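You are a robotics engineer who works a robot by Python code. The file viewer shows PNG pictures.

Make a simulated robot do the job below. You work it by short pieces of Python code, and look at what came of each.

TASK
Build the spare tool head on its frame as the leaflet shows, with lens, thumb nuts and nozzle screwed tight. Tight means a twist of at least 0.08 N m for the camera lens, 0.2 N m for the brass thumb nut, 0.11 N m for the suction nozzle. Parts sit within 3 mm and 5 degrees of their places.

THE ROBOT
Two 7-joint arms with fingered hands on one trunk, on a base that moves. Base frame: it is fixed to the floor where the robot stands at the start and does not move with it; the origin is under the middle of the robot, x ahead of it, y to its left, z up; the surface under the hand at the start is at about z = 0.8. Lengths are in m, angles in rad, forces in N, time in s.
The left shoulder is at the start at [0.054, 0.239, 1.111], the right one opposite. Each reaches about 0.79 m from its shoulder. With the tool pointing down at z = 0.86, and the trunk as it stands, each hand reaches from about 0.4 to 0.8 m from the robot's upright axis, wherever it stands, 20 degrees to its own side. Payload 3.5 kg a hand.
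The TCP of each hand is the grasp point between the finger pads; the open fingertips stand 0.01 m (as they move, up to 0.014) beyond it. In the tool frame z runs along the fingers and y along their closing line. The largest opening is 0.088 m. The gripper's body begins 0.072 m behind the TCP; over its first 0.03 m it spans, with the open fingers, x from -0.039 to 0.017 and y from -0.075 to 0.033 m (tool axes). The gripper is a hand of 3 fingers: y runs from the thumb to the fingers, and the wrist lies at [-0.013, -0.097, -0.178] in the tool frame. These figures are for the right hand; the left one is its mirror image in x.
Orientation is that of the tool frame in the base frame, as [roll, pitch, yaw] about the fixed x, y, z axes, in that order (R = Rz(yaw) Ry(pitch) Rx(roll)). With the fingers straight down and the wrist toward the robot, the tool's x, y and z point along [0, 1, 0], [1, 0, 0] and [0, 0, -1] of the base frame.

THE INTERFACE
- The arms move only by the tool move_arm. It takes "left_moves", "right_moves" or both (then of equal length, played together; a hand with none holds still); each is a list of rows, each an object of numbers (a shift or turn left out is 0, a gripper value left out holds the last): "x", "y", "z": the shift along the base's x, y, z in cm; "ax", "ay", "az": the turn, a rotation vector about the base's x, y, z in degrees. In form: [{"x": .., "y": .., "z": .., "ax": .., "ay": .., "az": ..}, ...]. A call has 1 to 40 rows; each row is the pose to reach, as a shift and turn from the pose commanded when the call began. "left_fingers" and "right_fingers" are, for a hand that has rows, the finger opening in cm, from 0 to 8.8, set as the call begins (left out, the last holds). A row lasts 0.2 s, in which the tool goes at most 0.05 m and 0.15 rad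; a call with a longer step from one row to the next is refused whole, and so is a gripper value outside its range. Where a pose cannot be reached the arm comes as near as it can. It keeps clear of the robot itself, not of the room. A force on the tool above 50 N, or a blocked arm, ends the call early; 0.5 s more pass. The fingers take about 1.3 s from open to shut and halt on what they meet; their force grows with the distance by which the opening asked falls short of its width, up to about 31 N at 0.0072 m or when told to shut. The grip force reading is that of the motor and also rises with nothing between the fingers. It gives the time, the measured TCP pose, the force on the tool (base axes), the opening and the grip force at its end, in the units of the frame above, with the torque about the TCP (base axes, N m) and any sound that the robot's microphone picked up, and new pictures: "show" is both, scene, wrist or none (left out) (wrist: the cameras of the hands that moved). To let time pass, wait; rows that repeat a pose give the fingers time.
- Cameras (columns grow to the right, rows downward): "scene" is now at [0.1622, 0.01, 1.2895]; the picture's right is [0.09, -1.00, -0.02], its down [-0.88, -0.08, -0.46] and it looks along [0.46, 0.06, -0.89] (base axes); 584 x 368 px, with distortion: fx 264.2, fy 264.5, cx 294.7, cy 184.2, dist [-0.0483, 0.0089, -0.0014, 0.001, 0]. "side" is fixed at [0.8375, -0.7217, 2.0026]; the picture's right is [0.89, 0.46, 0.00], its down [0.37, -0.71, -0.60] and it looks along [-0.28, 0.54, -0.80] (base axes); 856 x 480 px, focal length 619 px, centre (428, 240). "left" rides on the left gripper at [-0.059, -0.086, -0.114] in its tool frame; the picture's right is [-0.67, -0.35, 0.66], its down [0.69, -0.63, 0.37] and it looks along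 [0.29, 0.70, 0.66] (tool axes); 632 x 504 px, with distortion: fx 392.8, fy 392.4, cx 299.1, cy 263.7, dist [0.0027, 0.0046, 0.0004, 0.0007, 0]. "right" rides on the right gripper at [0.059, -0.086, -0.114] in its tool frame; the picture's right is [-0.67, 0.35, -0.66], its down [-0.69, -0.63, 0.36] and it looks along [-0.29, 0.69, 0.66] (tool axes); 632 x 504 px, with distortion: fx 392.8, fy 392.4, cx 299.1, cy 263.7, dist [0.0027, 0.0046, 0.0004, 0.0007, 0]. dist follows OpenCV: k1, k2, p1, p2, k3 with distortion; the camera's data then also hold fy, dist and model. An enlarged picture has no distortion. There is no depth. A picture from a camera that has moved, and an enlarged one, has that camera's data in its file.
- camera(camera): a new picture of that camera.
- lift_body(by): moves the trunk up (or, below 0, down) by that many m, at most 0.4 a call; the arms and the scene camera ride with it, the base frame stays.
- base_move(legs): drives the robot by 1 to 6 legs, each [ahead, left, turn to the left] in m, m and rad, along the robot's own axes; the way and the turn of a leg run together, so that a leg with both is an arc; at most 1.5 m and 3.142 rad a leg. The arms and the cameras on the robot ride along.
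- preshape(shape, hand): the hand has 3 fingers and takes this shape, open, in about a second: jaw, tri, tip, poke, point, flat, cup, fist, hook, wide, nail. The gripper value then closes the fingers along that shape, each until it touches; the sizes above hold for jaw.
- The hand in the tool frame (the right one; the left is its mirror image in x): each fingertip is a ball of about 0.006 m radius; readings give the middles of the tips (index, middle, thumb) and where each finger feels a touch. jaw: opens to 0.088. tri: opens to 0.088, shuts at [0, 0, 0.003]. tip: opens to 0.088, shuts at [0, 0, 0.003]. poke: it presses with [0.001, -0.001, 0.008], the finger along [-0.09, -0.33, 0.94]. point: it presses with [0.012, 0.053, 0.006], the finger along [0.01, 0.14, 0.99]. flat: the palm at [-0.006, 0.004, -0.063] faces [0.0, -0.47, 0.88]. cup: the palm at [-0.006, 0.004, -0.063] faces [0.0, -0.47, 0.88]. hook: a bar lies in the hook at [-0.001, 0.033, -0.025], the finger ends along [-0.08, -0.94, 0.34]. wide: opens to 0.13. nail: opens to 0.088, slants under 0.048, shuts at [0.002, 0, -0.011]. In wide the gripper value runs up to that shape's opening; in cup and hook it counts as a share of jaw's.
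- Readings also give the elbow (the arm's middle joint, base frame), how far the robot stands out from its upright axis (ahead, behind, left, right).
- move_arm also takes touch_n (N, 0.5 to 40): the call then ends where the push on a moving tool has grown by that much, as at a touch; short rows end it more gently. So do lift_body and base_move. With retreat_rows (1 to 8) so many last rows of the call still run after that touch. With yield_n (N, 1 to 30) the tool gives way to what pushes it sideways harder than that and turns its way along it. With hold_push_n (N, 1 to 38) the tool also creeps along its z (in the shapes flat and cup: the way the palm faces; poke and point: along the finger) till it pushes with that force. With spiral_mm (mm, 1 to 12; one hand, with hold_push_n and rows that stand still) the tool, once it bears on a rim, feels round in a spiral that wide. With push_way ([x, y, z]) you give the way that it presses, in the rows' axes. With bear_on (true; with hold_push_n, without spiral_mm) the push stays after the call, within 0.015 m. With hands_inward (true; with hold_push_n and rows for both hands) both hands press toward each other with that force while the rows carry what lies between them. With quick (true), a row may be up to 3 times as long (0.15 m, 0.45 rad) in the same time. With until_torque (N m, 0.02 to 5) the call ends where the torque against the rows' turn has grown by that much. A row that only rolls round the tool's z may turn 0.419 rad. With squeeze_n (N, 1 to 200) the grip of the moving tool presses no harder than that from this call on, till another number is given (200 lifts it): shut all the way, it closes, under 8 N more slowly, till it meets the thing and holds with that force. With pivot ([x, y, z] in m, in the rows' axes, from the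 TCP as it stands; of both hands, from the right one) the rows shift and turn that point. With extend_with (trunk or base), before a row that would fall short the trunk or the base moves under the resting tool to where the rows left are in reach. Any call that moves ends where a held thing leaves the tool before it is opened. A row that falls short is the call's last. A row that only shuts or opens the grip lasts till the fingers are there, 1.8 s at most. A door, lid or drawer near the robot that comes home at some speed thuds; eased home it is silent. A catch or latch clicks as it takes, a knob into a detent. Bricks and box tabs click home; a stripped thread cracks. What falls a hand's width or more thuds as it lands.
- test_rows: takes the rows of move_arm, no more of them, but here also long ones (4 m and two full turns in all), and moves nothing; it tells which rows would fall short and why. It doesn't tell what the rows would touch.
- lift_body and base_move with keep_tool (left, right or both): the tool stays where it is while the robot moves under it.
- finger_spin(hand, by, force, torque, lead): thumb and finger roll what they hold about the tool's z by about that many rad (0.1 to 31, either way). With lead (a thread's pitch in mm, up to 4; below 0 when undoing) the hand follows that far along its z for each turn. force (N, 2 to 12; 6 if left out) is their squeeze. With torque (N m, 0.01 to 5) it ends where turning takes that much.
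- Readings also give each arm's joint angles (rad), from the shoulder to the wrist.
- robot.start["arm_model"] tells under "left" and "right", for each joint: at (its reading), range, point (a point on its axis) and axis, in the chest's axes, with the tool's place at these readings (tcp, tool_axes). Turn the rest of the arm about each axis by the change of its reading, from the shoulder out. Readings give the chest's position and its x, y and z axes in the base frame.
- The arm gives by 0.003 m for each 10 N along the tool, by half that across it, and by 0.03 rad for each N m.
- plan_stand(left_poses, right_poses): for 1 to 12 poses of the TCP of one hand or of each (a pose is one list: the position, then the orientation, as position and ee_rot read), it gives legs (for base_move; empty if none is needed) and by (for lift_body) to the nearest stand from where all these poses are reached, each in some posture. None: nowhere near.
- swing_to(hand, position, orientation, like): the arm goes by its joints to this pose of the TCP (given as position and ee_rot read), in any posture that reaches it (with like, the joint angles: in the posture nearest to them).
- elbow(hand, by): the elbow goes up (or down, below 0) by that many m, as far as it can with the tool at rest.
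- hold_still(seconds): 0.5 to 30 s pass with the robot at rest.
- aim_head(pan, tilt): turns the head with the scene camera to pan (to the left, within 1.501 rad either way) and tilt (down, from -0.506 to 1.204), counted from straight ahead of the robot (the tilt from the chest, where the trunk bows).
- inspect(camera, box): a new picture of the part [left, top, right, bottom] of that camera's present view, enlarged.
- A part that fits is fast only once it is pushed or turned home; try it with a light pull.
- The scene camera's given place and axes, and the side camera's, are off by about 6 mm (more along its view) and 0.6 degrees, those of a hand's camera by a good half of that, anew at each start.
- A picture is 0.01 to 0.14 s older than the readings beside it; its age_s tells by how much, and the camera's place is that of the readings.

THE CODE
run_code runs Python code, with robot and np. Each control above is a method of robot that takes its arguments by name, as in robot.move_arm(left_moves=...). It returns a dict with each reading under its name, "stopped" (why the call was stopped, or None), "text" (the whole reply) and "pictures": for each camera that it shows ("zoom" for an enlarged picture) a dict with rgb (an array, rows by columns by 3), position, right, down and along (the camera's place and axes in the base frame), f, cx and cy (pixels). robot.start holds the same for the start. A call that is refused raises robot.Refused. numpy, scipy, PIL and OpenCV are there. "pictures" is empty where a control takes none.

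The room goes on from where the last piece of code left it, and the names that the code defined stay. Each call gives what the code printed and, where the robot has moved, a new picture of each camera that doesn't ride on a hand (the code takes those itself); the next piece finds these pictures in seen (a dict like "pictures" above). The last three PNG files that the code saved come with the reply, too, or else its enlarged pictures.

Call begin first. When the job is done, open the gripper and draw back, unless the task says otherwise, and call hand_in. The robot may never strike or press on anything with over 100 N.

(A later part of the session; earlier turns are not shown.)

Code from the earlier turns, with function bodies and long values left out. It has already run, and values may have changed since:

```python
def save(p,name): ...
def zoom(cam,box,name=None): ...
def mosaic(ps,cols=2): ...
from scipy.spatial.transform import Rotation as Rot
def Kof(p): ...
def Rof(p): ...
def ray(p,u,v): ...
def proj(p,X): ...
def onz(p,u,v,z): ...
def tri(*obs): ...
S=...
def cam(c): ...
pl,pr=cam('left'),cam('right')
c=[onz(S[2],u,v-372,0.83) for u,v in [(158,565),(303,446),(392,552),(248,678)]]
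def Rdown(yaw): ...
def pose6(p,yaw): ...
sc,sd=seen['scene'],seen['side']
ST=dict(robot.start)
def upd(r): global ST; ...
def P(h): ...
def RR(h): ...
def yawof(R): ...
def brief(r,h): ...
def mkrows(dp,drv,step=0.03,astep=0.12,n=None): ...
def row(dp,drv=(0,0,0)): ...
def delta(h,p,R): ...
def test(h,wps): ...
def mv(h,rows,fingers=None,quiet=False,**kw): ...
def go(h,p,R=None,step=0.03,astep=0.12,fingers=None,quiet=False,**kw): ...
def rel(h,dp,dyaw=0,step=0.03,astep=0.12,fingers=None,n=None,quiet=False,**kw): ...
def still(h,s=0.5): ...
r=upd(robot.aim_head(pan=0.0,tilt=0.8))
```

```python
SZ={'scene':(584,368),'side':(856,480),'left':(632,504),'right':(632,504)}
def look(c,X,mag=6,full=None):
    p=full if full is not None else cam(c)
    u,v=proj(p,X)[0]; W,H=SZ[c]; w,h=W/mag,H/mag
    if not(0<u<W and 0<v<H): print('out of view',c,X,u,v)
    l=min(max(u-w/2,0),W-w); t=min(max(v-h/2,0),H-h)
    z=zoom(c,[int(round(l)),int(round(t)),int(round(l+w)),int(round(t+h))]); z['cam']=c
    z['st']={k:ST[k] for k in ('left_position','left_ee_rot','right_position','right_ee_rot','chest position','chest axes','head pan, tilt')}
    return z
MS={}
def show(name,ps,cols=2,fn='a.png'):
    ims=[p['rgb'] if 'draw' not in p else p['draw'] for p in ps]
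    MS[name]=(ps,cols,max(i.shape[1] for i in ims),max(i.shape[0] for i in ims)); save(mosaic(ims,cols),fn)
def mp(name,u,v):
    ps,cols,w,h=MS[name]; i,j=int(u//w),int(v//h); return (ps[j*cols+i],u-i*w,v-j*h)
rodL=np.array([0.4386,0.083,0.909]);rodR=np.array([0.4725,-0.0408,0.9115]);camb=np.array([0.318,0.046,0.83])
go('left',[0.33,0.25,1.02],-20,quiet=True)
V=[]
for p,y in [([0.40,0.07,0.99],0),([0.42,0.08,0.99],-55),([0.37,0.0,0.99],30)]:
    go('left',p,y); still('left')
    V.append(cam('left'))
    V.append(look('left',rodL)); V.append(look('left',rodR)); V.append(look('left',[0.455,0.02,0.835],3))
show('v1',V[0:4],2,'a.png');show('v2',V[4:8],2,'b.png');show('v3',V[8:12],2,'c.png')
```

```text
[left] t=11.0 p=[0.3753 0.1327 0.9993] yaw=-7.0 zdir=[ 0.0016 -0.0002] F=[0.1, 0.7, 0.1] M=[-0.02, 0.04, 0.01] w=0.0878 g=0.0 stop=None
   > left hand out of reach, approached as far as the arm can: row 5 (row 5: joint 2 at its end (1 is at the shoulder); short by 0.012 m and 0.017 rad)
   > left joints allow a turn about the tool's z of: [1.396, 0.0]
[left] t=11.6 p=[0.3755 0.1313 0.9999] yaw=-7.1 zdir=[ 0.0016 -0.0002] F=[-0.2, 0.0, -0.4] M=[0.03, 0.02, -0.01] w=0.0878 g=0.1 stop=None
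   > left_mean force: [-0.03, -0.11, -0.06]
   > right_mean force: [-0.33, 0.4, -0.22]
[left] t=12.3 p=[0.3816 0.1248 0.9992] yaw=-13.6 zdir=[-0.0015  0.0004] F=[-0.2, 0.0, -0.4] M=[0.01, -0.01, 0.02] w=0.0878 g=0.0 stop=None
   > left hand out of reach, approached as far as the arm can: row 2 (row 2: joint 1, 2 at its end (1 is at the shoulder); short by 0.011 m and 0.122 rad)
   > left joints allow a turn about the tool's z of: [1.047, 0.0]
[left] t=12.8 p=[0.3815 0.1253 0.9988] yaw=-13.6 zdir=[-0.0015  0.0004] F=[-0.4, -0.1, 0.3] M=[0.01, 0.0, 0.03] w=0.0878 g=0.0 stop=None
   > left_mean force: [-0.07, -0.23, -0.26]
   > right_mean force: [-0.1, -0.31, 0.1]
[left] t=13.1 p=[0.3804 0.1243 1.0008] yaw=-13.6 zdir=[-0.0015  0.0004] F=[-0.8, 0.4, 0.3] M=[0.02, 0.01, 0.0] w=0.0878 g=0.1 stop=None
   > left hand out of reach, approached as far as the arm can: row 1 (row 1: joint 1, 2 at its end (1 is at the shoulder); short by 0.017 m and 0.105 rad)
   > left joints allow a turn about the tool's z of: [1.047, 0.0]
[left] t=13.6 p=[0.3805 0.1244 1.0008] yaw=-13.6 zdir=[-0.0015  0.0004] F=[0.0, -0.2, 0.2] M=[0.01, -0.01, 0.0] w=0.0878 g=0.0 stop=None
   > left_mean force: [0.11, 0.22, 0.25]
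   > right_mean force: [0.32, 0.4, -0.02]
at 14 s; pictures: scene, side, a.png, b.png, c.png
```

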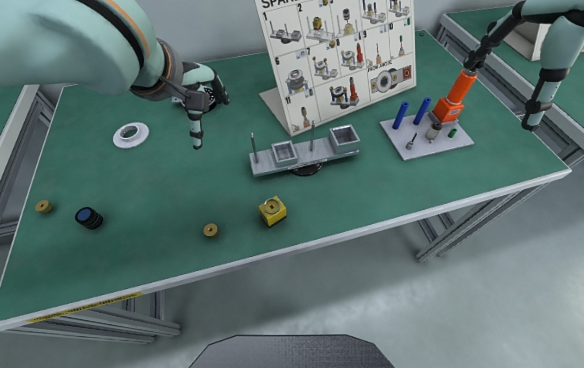

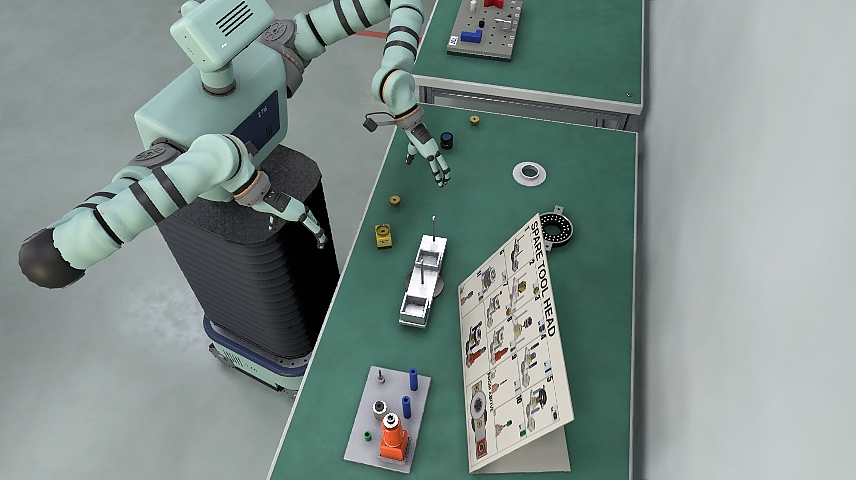

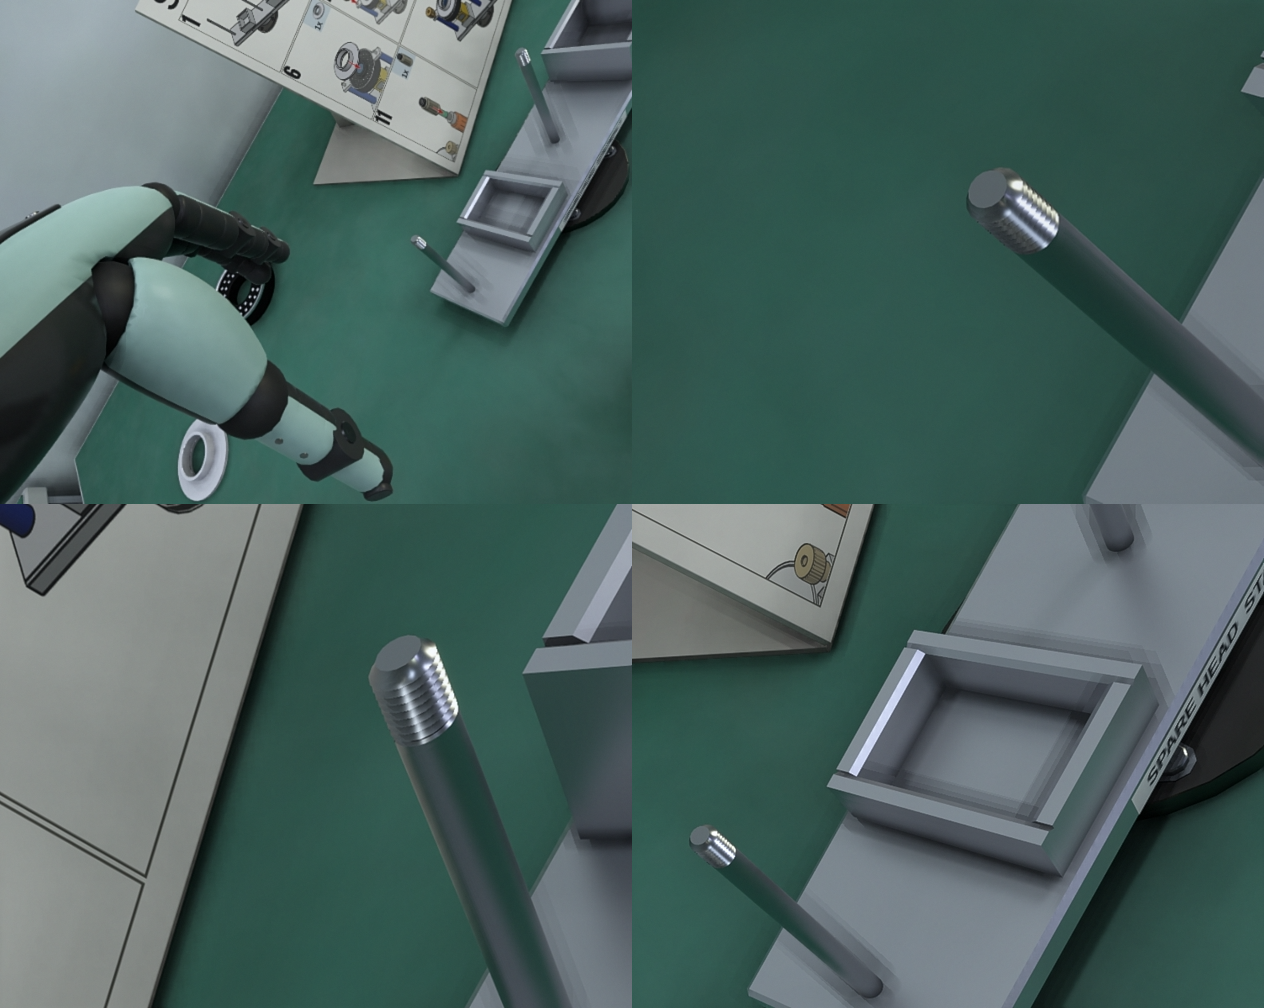

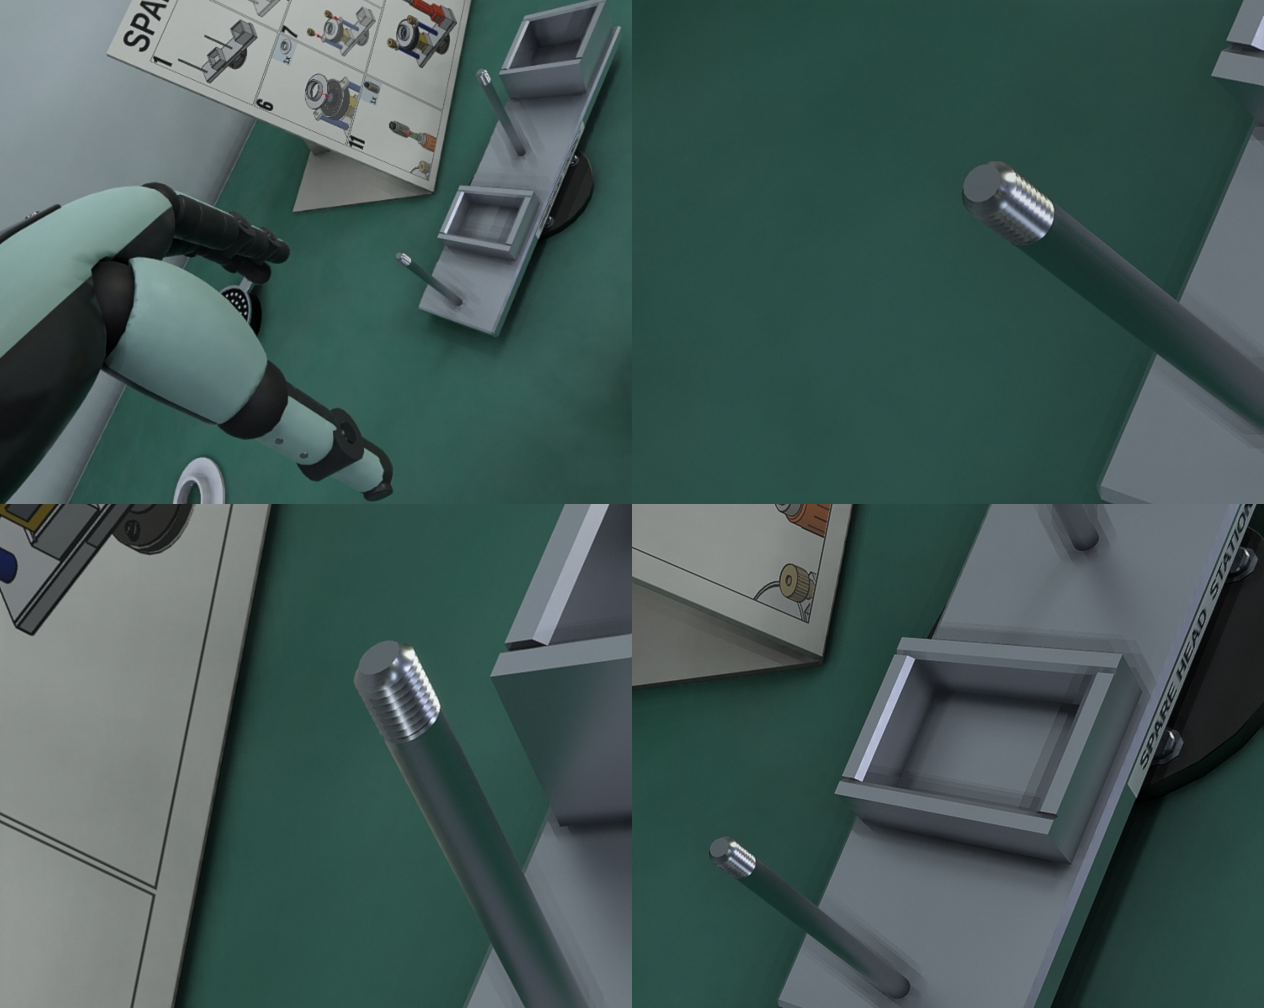

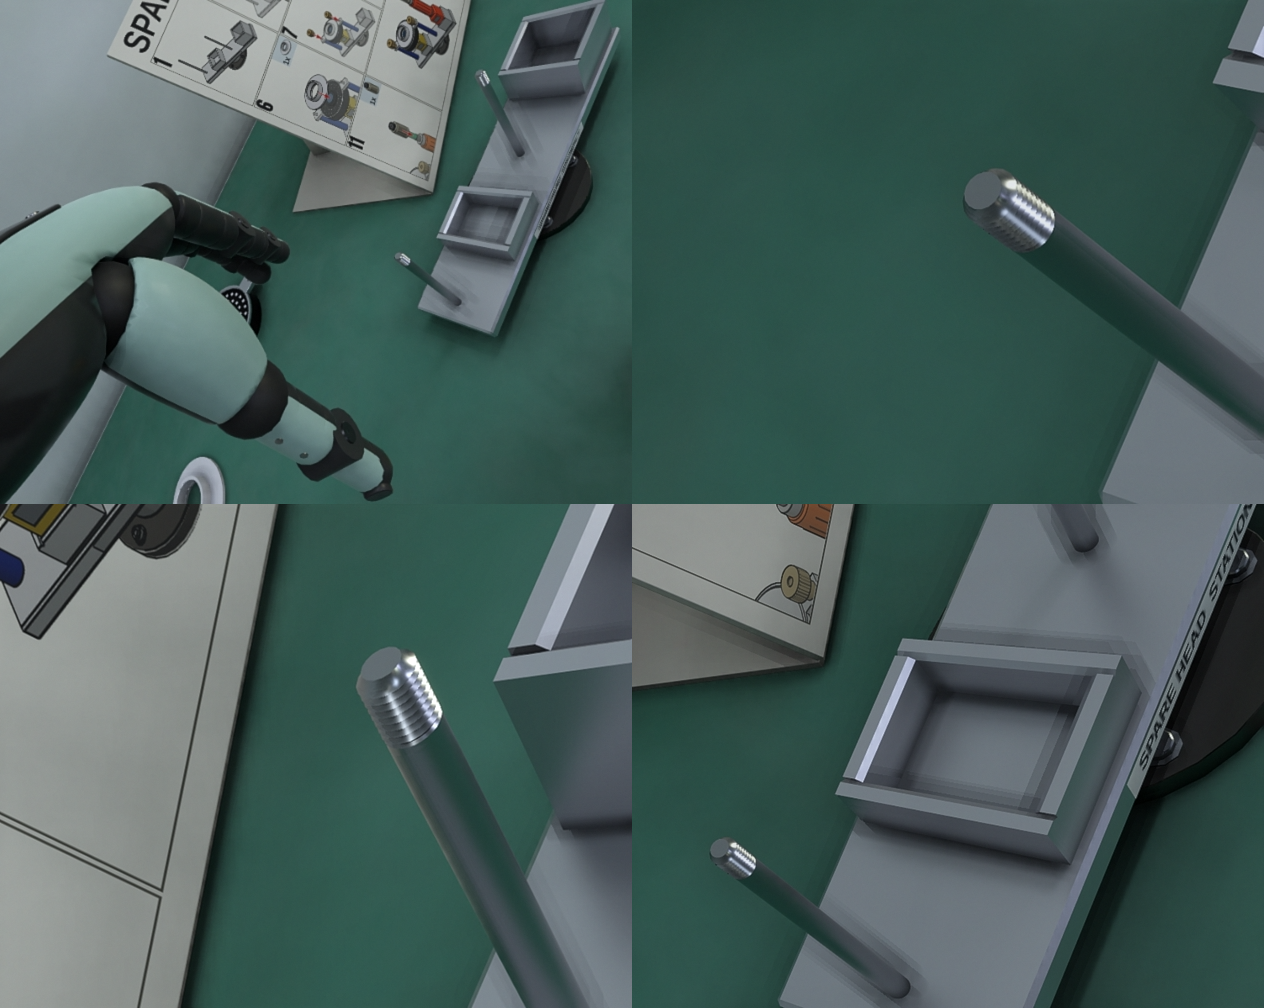

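```python
AM=robot.start['arm_model']
def chest(st=None):
    st=st or ST
    return np.array(st['chest position'],float),np.array(st['chest axes'],float).T
def rodr(a,t):
    K=np.array([[0,-a[2],a[1]],[a[2],0,-a[0]],[-a[1],a[0],0]]); return np.eye(3)+np.sin(t)*K+(1-np.cos(t))*K@K
def fk(h,q,ch=None,full=False):
    m=AM[h]; c,C=ch if ch is not None else chest()
    R=np.eye(3);t=np.zeros(3);pts=[];axs=[]
    for i in range(7):
        a=np.array(m['axis'][i]);a=a/np.linalg.norm(a);p=np.array(m['point'][i])
        pts.append(C@(R@p+t)+c);axs.append(C@R@a)
        Ri=rodr(a,q[i]-m['at'][i]); t=t+R@(p-Ri@p); R=R@Ri
    pos=C@(R@np.array(m['tcp'])+t)+c; Rt=C@R@np.array(m['tool_axes']).T
    return (pos,Rt,np.array(pts),np.array(axs)) if full else (pos,Rt)
def Q(h): return np.array(ST[h+'_joint angles'],float)
for h in('left','right'):
    p,R=fk(h,Q(h)); print(h,Q(h),p,P(h),(Rot.from_matrix(R)*RR(h).inv()).as_rotvec())
def ik(h,p,R,q0,ch=None,marg=0.0,iters=60):
    lo,hi=np.array(AM[h]['range']).T; q=np.array(q0,float); Rm=R.as_matrix()
    for it in range(iters):
        pos,Rt,pts,axs=fk(h,q,ch,True)
        e=np.r_[p-pos,0.3*Rot.from_matrix(Rm@Rt.T).as_rotvec()]
        if np.linalg.norm(e)<1e-4: return q,True
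        J=np.vstack([np.cross(axs,pos-pts).T,0.3*axs.T])
        dq=J.T@np.linalg.solve(J@J.T+1e-4*np.eye(6),e); s=np.abs(dq).max()
        q=np.clip(q+dq*min(1,0.4/s),lo+marg,hi-marg)
    return q,False
def sols(h,p,R,n=60,ch=None):
    lo,hi=np.array(AM[h]['range']).T; out=[]; rng=np.random.default_rng(0)
    for k in range(n):
        q,ok=ik(h,np.array(p),R,rng.uniform(lo,hi),ch,0.02)
        if ok: out.append((np.minimum(q-lo,hi-q).min(),q,fk(h,q,ch,True)[2][3]))
    out.sort(key=lambda x:-x[0]); return out
for h,p,y in [('left',[0.455,0.02,0.9],15),('left',[0.318,0.046,0.82],-54),('right',[0.455,0.02,0.9],15)]:
    print(h,p,y)
    for m,q,e in sols(h,p,Rdown(y))[:12]: print('  %.2f'%m,q.round(2),e.round(2))
```

```text
left [-1.134  2.555  1.546  2.061  1.625 -1.255  1.562] [0.3783 0.1216 1.0031] [0.3805 0.1244 1.0008] [ 0.0016 -0.0059 -0.0001]
right [ 2.108  1.714 -1.272  2.365 -1.925  1.593 -2.599] [ 0.2974 -0.2228  1.1217] [ 0.2994 -0.2198  1.1191] [ 0.0013 -0.0015  0.0024]
left [0.455, 0.02, 0.9] 15
  0.71 [ 1.48  0.55 -1.15  1.68  1.44 -2.07  2.3 ] [0.28 0.28 1.06]
  0.67 [ 1.97  0.6  -1.79  1.68  1.57 -1.48  2.34] [0.28 0.26 1.2 ]
  0.67 [ 1.98  0.6  -1.8   1.68  1.57 -1.47  2.34] [0.28 0.26 1.2 ]
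  0.60 [ 2.12  0.56 -1.97  1.68  1.61 -1.29  2.33] [0.27 0.23 1.23]
  0.58 [ 1.3   0.44 -0.91  1.67  1.35 -2.28  2.24] [0.27 0.27 1.01]
  0.46 [ 2.22  0.5  -2.11  1.67  1.64 -1.15  2.32] [0.26 0.21 1.25]
  0.38 [ 1.11  0.22 -0.62  1.66  1.13 -2.48  2.07] [0.24 0.23 0.94]
  0.37 [ 1.08  0.17 -0.56  1.66  1.07 -2.5   2.01] [0.23 0.22 0.93]
  0.36 [ 1.06  0.14 -0.53  1.66  1.02 -2.5   1.98] [0.22 0.21 0.93]
  0.33 [ 1.89  0.62 -1.68  1.68 -2.53  1.58 -1.74] [0.28 0.27 1.18]
  0.28 [ 0.95 -0.12 -0.29  1.65  0.61 -2.42  1.61] [0.18 0.15 0.9 ]
  0.24 [ 2.37  0.38 -2.33  1.67 -1.91  0.89 -1.32] [0.24 0.17 1.28]
left [0.318, 0.046, 0.82] -54
  0.35 [ 2.01  0.82 -2.2   2.16  0.48 -0.54  1.81] [0.26 0.32 1.21]
  0.35 [ 1.99  0.83 -2.18  2.16  0.52 -0.55  1.76] [0.26 0.33 1.21]
  0.35 [ 1.94  0.86 -2.12  2.17  0.6  -0.58  1.66] [0.26 0.34 1.2 ]
  0.34 [ 1.88  0.89 -2.05  2.17  0.68 -0.61  1.56] [0.26 0.35 1.18]
  0.34 [ 1.85  0.91 -2.01  2.17  0.72 -0.63  1.5 ] [0.26 0.36 1.18]
  0.33 [ 2.03  0.8  -2.23  2.16  0.44 -0.53  1.87] [0.26 0.32 1.22]
  0.26 [ 1.31  0.97 -1.39  2.17 -2.6   1.01 -2.65] [0.23 0.41 1.06]
  0.26 [ 1.48  0.98 -1.59  2.18 -2.6   0.88 -2.46] [0.24 0.4  1.1 ]
  0.21 [ 1.17  0.94 -1.23  2.17 -2.62  1.12 -2.79] [0.21 0.41 1.03]
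  0.17 [ 0.39 -0.23 -0.11  2.13  1.08 -2.33  0.25] [0.05 0.16 0.82]
  0.13 [ 0.38 -0.27 -0.09  2.13  1.05 -2.34  0.21] [0.04 0.14 0.82]
  0.12 [ 0.38 -0.28 -0.08  2.13  1.05 -2.35  0.2 ] [0.04 0.14 0.83]
right [0.455, 0.02, 0.9] 15
  0.85 [ 1.57  0.59 -1.27  1.66  1.32 -1.53  1.67] [ 0.28 -0.29  1.09]
  0.85 [ 1.86  0.63 -1.64  1.66  1.38 -1.22  1.75] [ 0.28 -0.28  1.17]
  0.75 [ 1.2   0.35 -0.76  1.65  1.14 -1.94  1.48] [ 0.25 -0.26  0.97]
  0.70 [ 2.03  0.59 -1.87  1.66  1.41 -1.01  1.79] [ 0.28 -0.26  1.21]
  0.55 [ 2.14  0.55 -2.02  1.66  1.42 -0.87  1.82] [ 0.27 -0.24  1.24]
  0.53 [ 1.05  0.13 -0.49  1.64  0.96 -2.1   1.3 ] [ 0.22 -0.21  0.92]
  0.40 [ 1.82  0.63 -1.6   1.67 -2.46  1.25 -2.09] [ 0.29 -0.28  1.16]
  0.40 [ 1.   -0.   -0.37  1.64  0.83 -2.13  1.17] [ 0.2  -0.18  0.91]
  0.38 [ 1.8   0.63 -1.57  1.67 -2.48  1.27 -2.12] [ 0.29 -0.28  1.15]
  0.31 [ 2.31  0.44 -2.25  1.65 -2.02  0.63 -1.59] [ 0.25 -0.2   1.27]
  0.28 [ 0.96 -0.13 -0.26  1.63  0.69 -2.14  1.04] [ 0.19 -0.16  0.9 ]
  0.27 [ 1.68  0.62 -1.42  1.66 -2.6   1.4  -2.24] [ 0.29 -0.29  1.12]
at 14 s; pictures: none, as the robot has not moved
```

```python
go('left',[0.30,0.42,1.10],0)
print(Q('left'))
def pathinfo(h,q0,q1):
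    for s in np.linspace(0,1,7):
        pos,Rt,pts,ax=fk(h,q0+(q1-q0)*s,None,True); print('   ',pos.round(2),'z',Rt[:,2].round(2),'elbow',pts[3].round(2))
ss=sols('left',[0.33,0.40,1.10],Rdown(0))
for m,q,e in ss[:25]: print('  %.2f'%m,q.round(2),e.round(2))
```

```text
[left] t=17.0 p=[0.2971 0.4195 1.0991] yaw=-0.0 zdir=[ 0.0056 -0.006 ] F=[0.2, -0.3, 0.6] M=[0.01, -0.03, 0.0] w=0.0878 g=0.0 stop=None
   > left joints allow a turn about the tool's z of: [1.047, -1.396]
[-0.696  1.677  1.333  2.049  2.128 -1.567  0.942]
  0.52 [-0.32  1.79  0.94  1.99  2.1  -1.55  1.  ] [-0.01  0.53  1.19]
  0.50 [ 0.03  1.73  0.66  2.01  2.1  -1.67  1.05] [-0.    0.53  1.16]
  0.48 [ 0.42  1.53  0.44  2.04  2.14 -2.    1.2 ] [0.03 0.54 1.11]
  0.47 [ 0.56  1.38  0.42  2.04  2.19 -2.25  1.33] [0.06 0.53 1.08]
  0.45 [ 0.63  1.3   0.42  2.05  2.25 -2.41  1.42] [0.08 0.52 1.06]
  0.43 [ 1.2   2.12 -0.75  2.08  2.15 -1.24  0.84] [-0.04  0.51  1.24]
  0.41 [2.54 0.12 1.98 2.1  1.1  1.64 0.98] [0.2  0.13 1.32]
  0.41 [ 1.83  2.06 -1.31  2.11  2.09 -1.38  0.92] [-0.03  0.52  1.22]
  0.38 [ 2.59  0.14  2.02  2.1  -1.11 -1.57 -1.21] [0.19 0.13 1.33]
  0.36 [2.03 0.03 1.49 2.11 0.88 2.51 0.57] [0.27 0.14 1.19]
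  0.32 [ 0.67  1.25  0.43  2.05  2.3  -2.54  1.5 ] [0.09 0.51 1.05]
  0.31 [ 2.01  0.03  1.47  2.11 -0.23 -2.55 -0.55] [0.27 0.14 1.18]
  0.27 [1.99 0.03 1.46 2.11 0.84 2.59 0.52] [0.27 0.15 1.18]
  0.25 [ 0.74  2.31 -0.45  2.06  2.28 -0.97  0.65] [-0.05  0.47  1.3 ]
  0.17 [ 2.8   0.28  2.21  2.09 -1.37 -1.23 -1.31] [0.14 0.16 1.38]
  0.15 [ 2.82  2.09 -2.22  2.09  2.02 -1.57  0.99] [-0.01  0.53  1.18]
  0.11 [ 2.86  2.09 -2.25  2.09  2.02 -1.58  1.  ] [-0.01  0.53  1.18]
  0.08 [ 0.64  1.28  0.42  2.05 -2.78  2.46  2.68] [0.08 0.52 1.06]
  0.02 [ 0.47  1.49  0.43  2.04 -2.39  2.07  2.98] [0.04 0.53 1.1 ]
  0.02 [ 0.66  1.26  0.43  2.05 -2.84  2.51  2.63] [0.09 0.51 1.05]
  0.02 [ 0.47  1.49  0.43  2.04 -2.39  2.07  2.98] [0.04 0.53 1.1 ]
  0.02 [ 0.73  1.15  0.45  2.06  2.49 -2.84  1.72] [0.11 0.5  1.03]
  0.02 [ 0.73  1.15  0.45  2.06  2.49 -2.84  1.72] [0.11 0.5  1.03]
  0.02 [1.9  0.05 1.38 2.11 0.68 2.84 0.33] [0.28 0.16 1.16]
  0.02 [ 0.66  1.26  0.43  2.05 -2.84  2.51  2.63] [0.09 0.51 1.05]
at 17 s; pictures: scene, side
```

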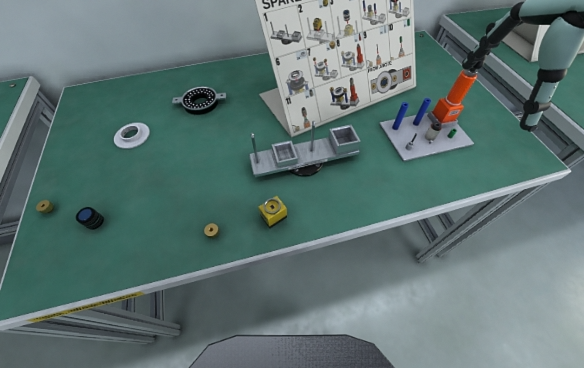

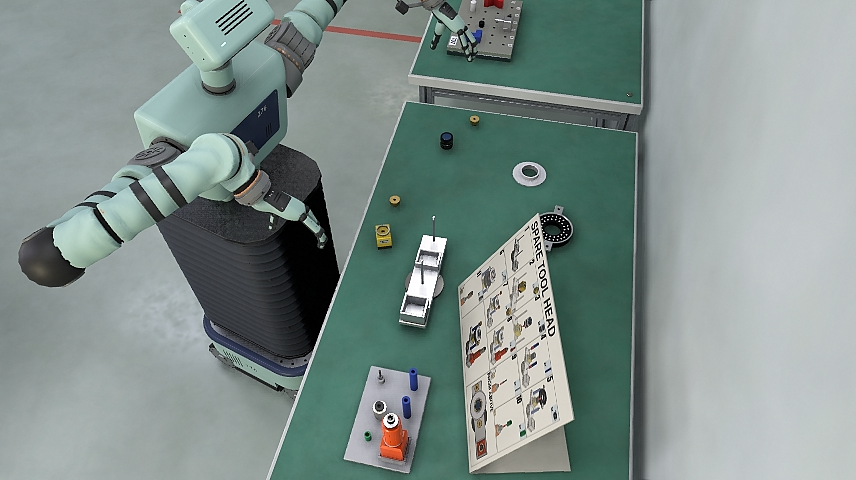

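```python
tp=np.array([0.33,0.28,1.10])
q1,ok=ik('left',tp,Rdown(0),[1.8,1.5,-1.3,2.1,2.0,-1.5,1.2]); print(q1,ok)
pathinfo('left',Q('left'),q1)
def swing(h,p,R,like=None):
    if not isinstance(R,Rot): R=Rdown(R)
    a=dict(hand=h,position=[float(x) for x in p],orientation=[float(x) for x in R.as_euler('xyz')])
    if like is not None: a['like']=[float(x) for x in like]
    r=upd(robot.swing_to(**a)); brief(r,h); print(Q(h)); return r
try: swing('left',tp,0,q1)
except robot.Refused as e: print('refused',e)
```

```text
[ 1.9191  1.7945 -1.2426  2.2899  2.0359 -1.5731  1.4604] True
    [0.3  0.42 1.1 ] z [ 0.01 -0.01 -1.  ] elbow [-0.05  0.53  1.18]
    [0.31 0.38 1.08] z [-0.01 -0.06 -1.  ] elbow [-0.02  0.54  1.16]
    [0.32 0.35 1.08] z [-0.02 -0.08 -1.  ] elbow [0.01 0.53 1.16]
    [0.33 0.32 1.08] z [-0.03 -0.07 -1.  ] elbow [0.03 0.53 1.17]
    [0.34 0.3  1.08] z [-0.03 -0.04 -1.  ] elbow [0.05 0.52 1.19]
    [0.34 0.28 1.09] z [-0.02 -0.01 -1.  ] elbow [0.06 0.51 1.21]
    [0.33 0.28 1.1 ] z [ 0. -0. -1.] elbow [0.05 0.51 1.23]
[left] t=20.7 p=[0.3301 0.2783 1.0994] yaw=-0.3 zdir=[-0.0016 -0.004 ] F=[0.6, 1.0, 0.6] M=[0.01, 0.01, 0.03] w=0.0878 g=0.0 stop=None
[ 1.791  1.789 -1.098  2.292  2.053 -1.597  1.468]
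at 21 s; pictures: scene, side
```

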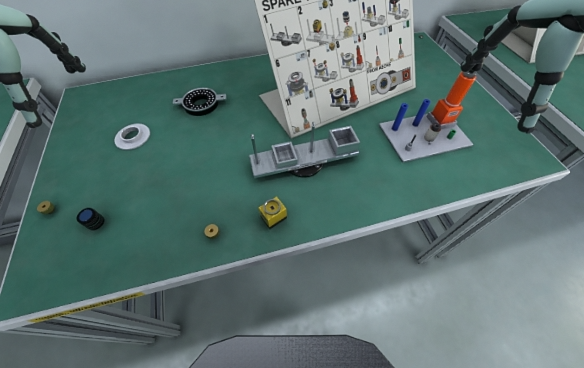

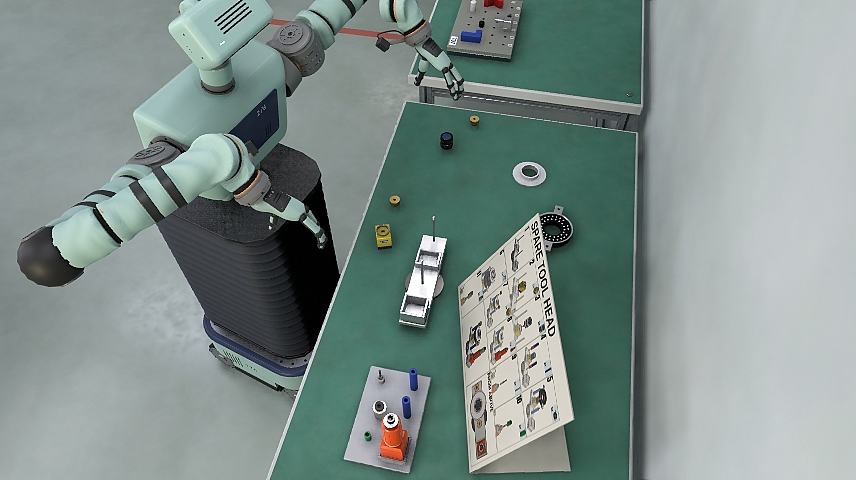

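```python
V=[]
pk=np.array([0.455,0.02,0.84])
for p,y in [([0.42,0.06,0.99],15),([0.45,0.07,0.99],-45),([0.49,0.06,0.99],-100)]:
    r=go('left',p,y)
    V.append(look('left',rodL)); V.append(look('left',rodR)); V.append(look('left',pk,3));V.append(cam('left'))
    print(Q('left'))
show('v4',V[0:4],2,'a.png');show('v5',V[4:8],2,'b.png');show('v6',V[8:12],2,'c.png')
```

```text
[left] t=23.7 p=[0.4201 0.0615 0.9887] yaw=15.4 zdir=[-0.0033  0.0022] F=[-0.9, 0.8, 0.0] M=[0.01, -0.01, 0.02] w=0.0878 g=0.1 stop=None
   > left joints allow a turn about the tool's z of: [2.618, -1.222]
[ 1.946  0.838 -1.482  1.925  1.775 -1.847  2.388]
[left] t=26.0 p=[0.4496 0.0699 0.9912] yaw=-45.2 zdir=[0.0017 0.0039] F=[0.0, 1.0, 0.2] M=[0.02, 0.01, 0.02] w=0.0878 g=0.0 stop=None
   > left joints allow a turn about the tool's z of: [1.571, -2.269]
[ 1.592  0.997 -1.115  1.792  1.759 -1.26   0.756]
[left] t=28.2 p=[0.4899 0.0603 0.9911] yaw=-100.1 zdir=[-0.0023 -0.0073] F=[-0.1, -0.6, 0.2] M=[-0.05, -0.01, 0.03] w=0.0878 g=0.2 stop=None
   > left joints allow a turn about the tool's z of: [0.524, -3.142]
[ 1.588  0.658 -0.927  1.047  2.477 -1.77  -0.483]
at 28 s; pictures: scene, side, a.png, b.png, c.png
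```

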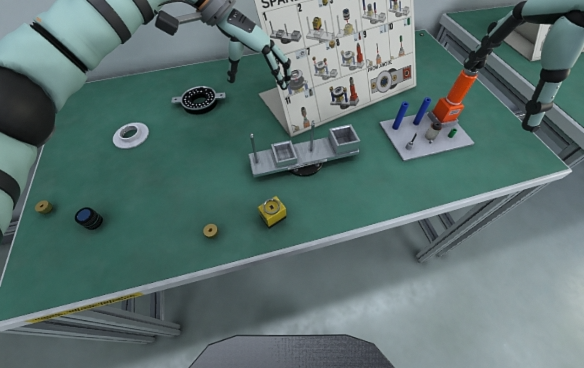

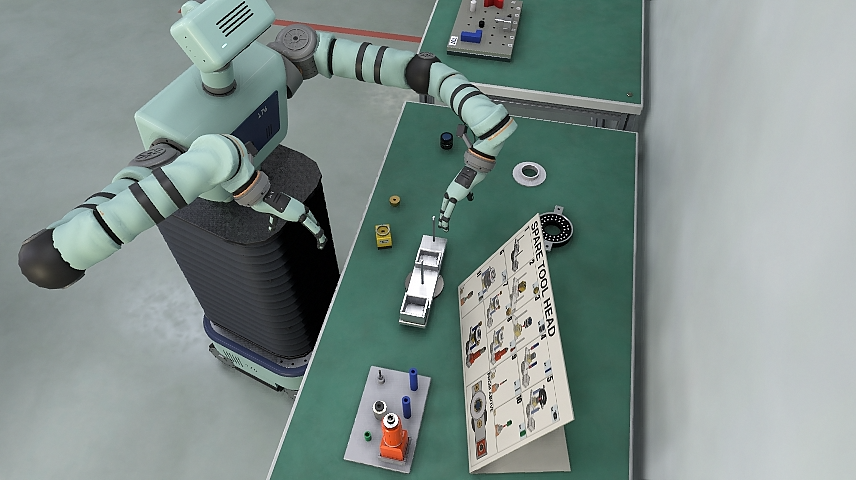

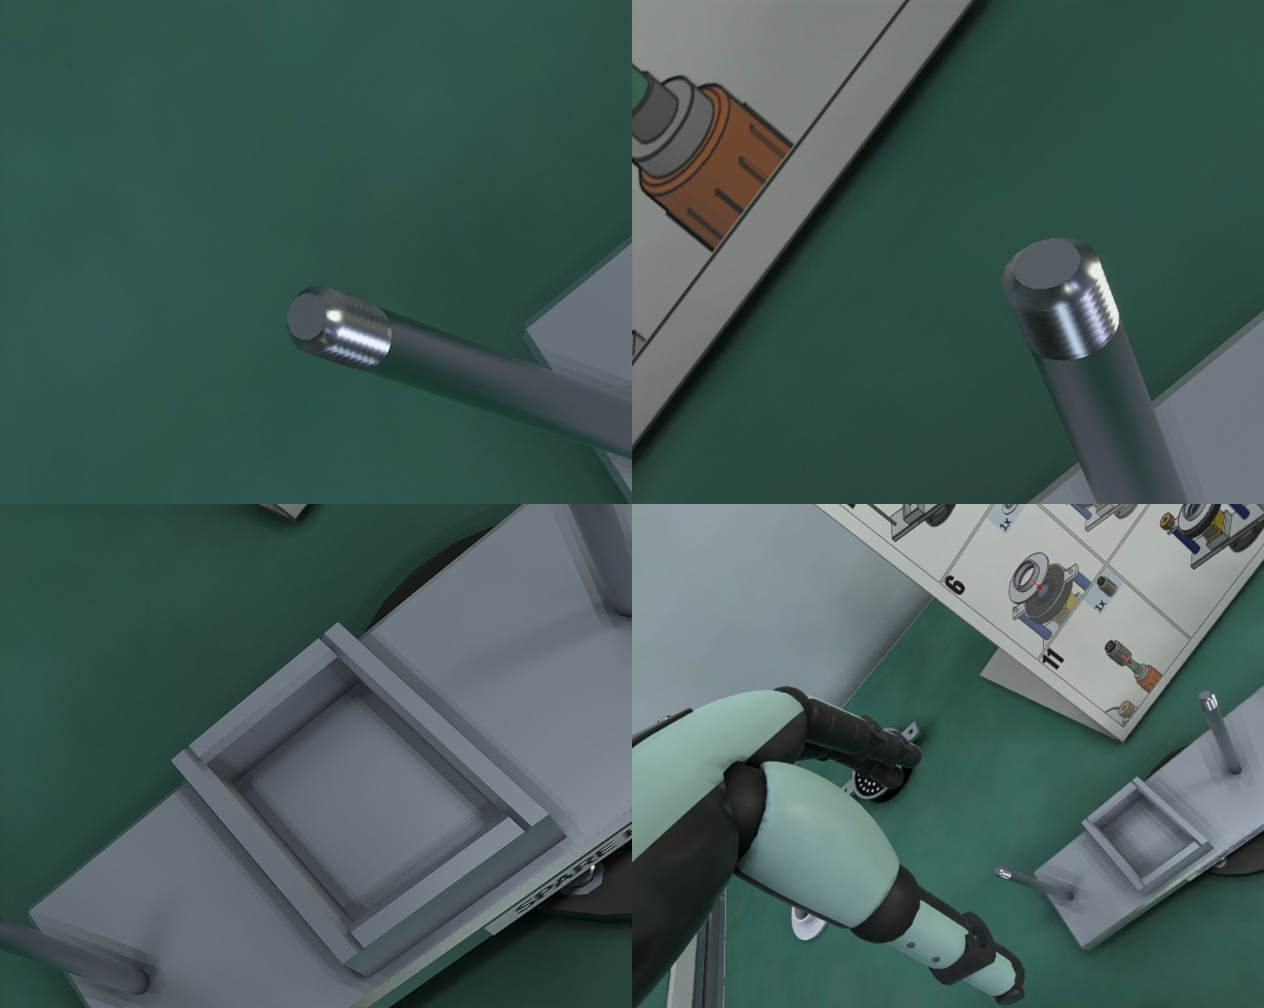

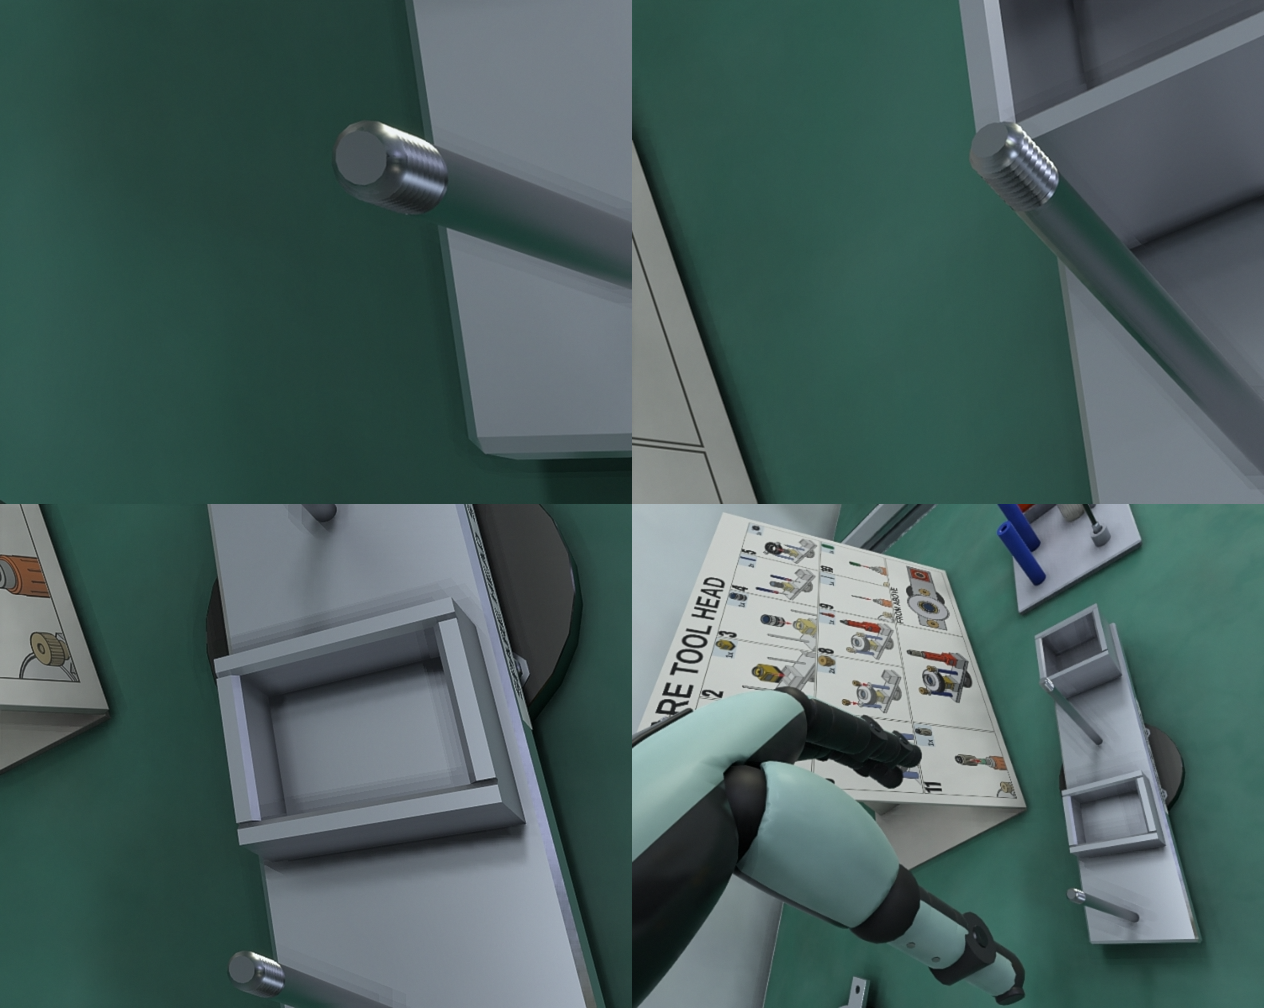

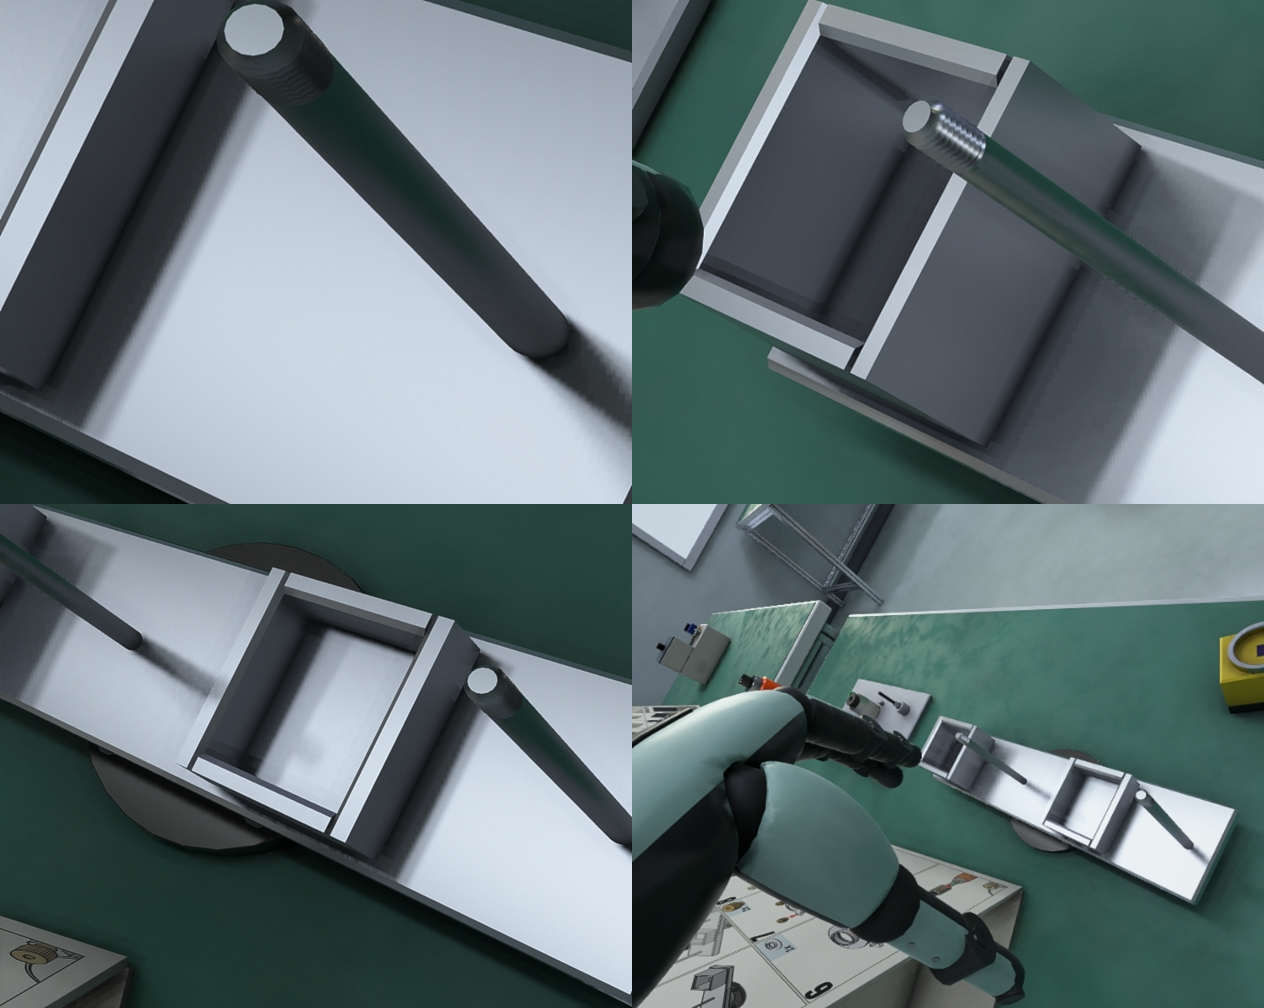

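```python
OBS=[]  # (point name, picture, u, v, view id)
def add(name,**pts):
    for k,(u,v) in pts.items():
        p,a,b=mp(name,u,v); OBS.append((k,p,a,b,(p['cam'],tuple(np.round(p['position'],5)),tuple(np.round(p['along'],5)))))
add('v1',BL=(828,786),BR=(914,631),FR=(1143,663),FL=(1043,844),rodL=(987,189),rodR=(399,653))
add('v2',BL=(835,794),BR=(902,638),FR=(1123,654),FL=(1049,834),rodL=(981,183),rodR=(381,659))
add('v3',BL=(835,795),BR=(902,639),FR=(1123,655),FL=(1049,834),rodL=(983,190),rodR=(383,665))
add('v4',BL=(172,760),BR=(338,623),FR=(550,815),FL=(347,964),rodL=(305,317),rodR=(1047,264))
add('v5',BL=(239,845),BR=(214,659),FR=(453,598),FL=(501,802),rodL=(361,158),rodR=(990,141))
add('v6',FR=(272,568),FL=(455,619),BL=(345,842),BR=(177,764),rodL=(253,30),rodR=(917,116))
print(len(set(o[4] for o in OBS)))
go('left',[0.36,0.30,1.03],-20)
q1,ok=ik('right',np.array([0.33,-0.2,1.10]),Rdown(10),[1.9,1.6,-1.2,2.2,1.8,-1.5,1.2]); print(q1,ok,Q('right'))
pathinfo('right',Q('right'),q1)
test('right',[([0.42,-0.03,0.99],0),([0.45,-0.02,0.99],55),([0.40,0.0,0.99],-40)])
pk2=np.array([0.487,-0.105,0.85])
show('s1',[look('scene',rodL),look('scene',rodR),look('scene',pk),look('scene',pk2)],2,'a.png')
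show('d1',[look('side',rodL),look('side',pk2)],2,'b.png')
```

```text
6
[left] t=31.5 p=[0.3604 0.3021 1.0294] yaw=-19.5 zdir=[-0.0004 -0.003 ] F=[-0.5, -0.6, -0.5] M=[-0.01, 0.01, -0.02] w=0.0878 g=0.0 stop=None
   > left joints allow a turn about the tool's z of: [1.396, -1.396]
[ 1.9665  1.5719 -1.2183  2.3065  2.0335 -1.5856  1.5497] True [ 2.107  1.714 -1.272  2.365 -1.925  1.593 -2.599]
    [ 0.3  -0.22  1.12] z [ 0.    0.01 -1.  ] elbow [ 0.07 -0.5   1.25]
    [ 0.25 -0.1   1.16] z [-0.31  0.72 -0.62] elbow [ 0.08 -0.5   1.25]
    [ 0.25 -0.05  1.26] z [-0.16  0.96  0.24] elbow [ 0.08 -0.5   1.24]
    [ 0.32 -0.07  1.33] z [0.54 0.58 0.61] elbow [ 0.09 -0.49  1.24]
    [ 0.39 -0.12  1.29] z [1.   0.09 0.03] elbow [ 0.1  -0.49  1.24]
    [ 0.4  -0.17  1.19] z [ 0.67 -0.08 -0.74] elbow [ 0.11 -0.49  1.24]
    [ 0.33 -0.2   1.1 ] z [ 0. -0. -1.] elbow [ 0.11 -0.49  1.24]
right hand would fall short: row 2 (row 2: joint 7 at its end (1 is at the shoulder); short by 0.002 m and 0.07 rad; another posture of the arm reaches the last pose; with extend_with the robot looks for a place from which the rows are in reach)
right fingertips at the last pose, as now bent (base frame): [[0.439, -0.028, 0.989], [0.431, -0.04, 0.988], [0.36, 0.031, 0.99]]
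at 32 s; pictures: scene, side, a.png, b.png
```

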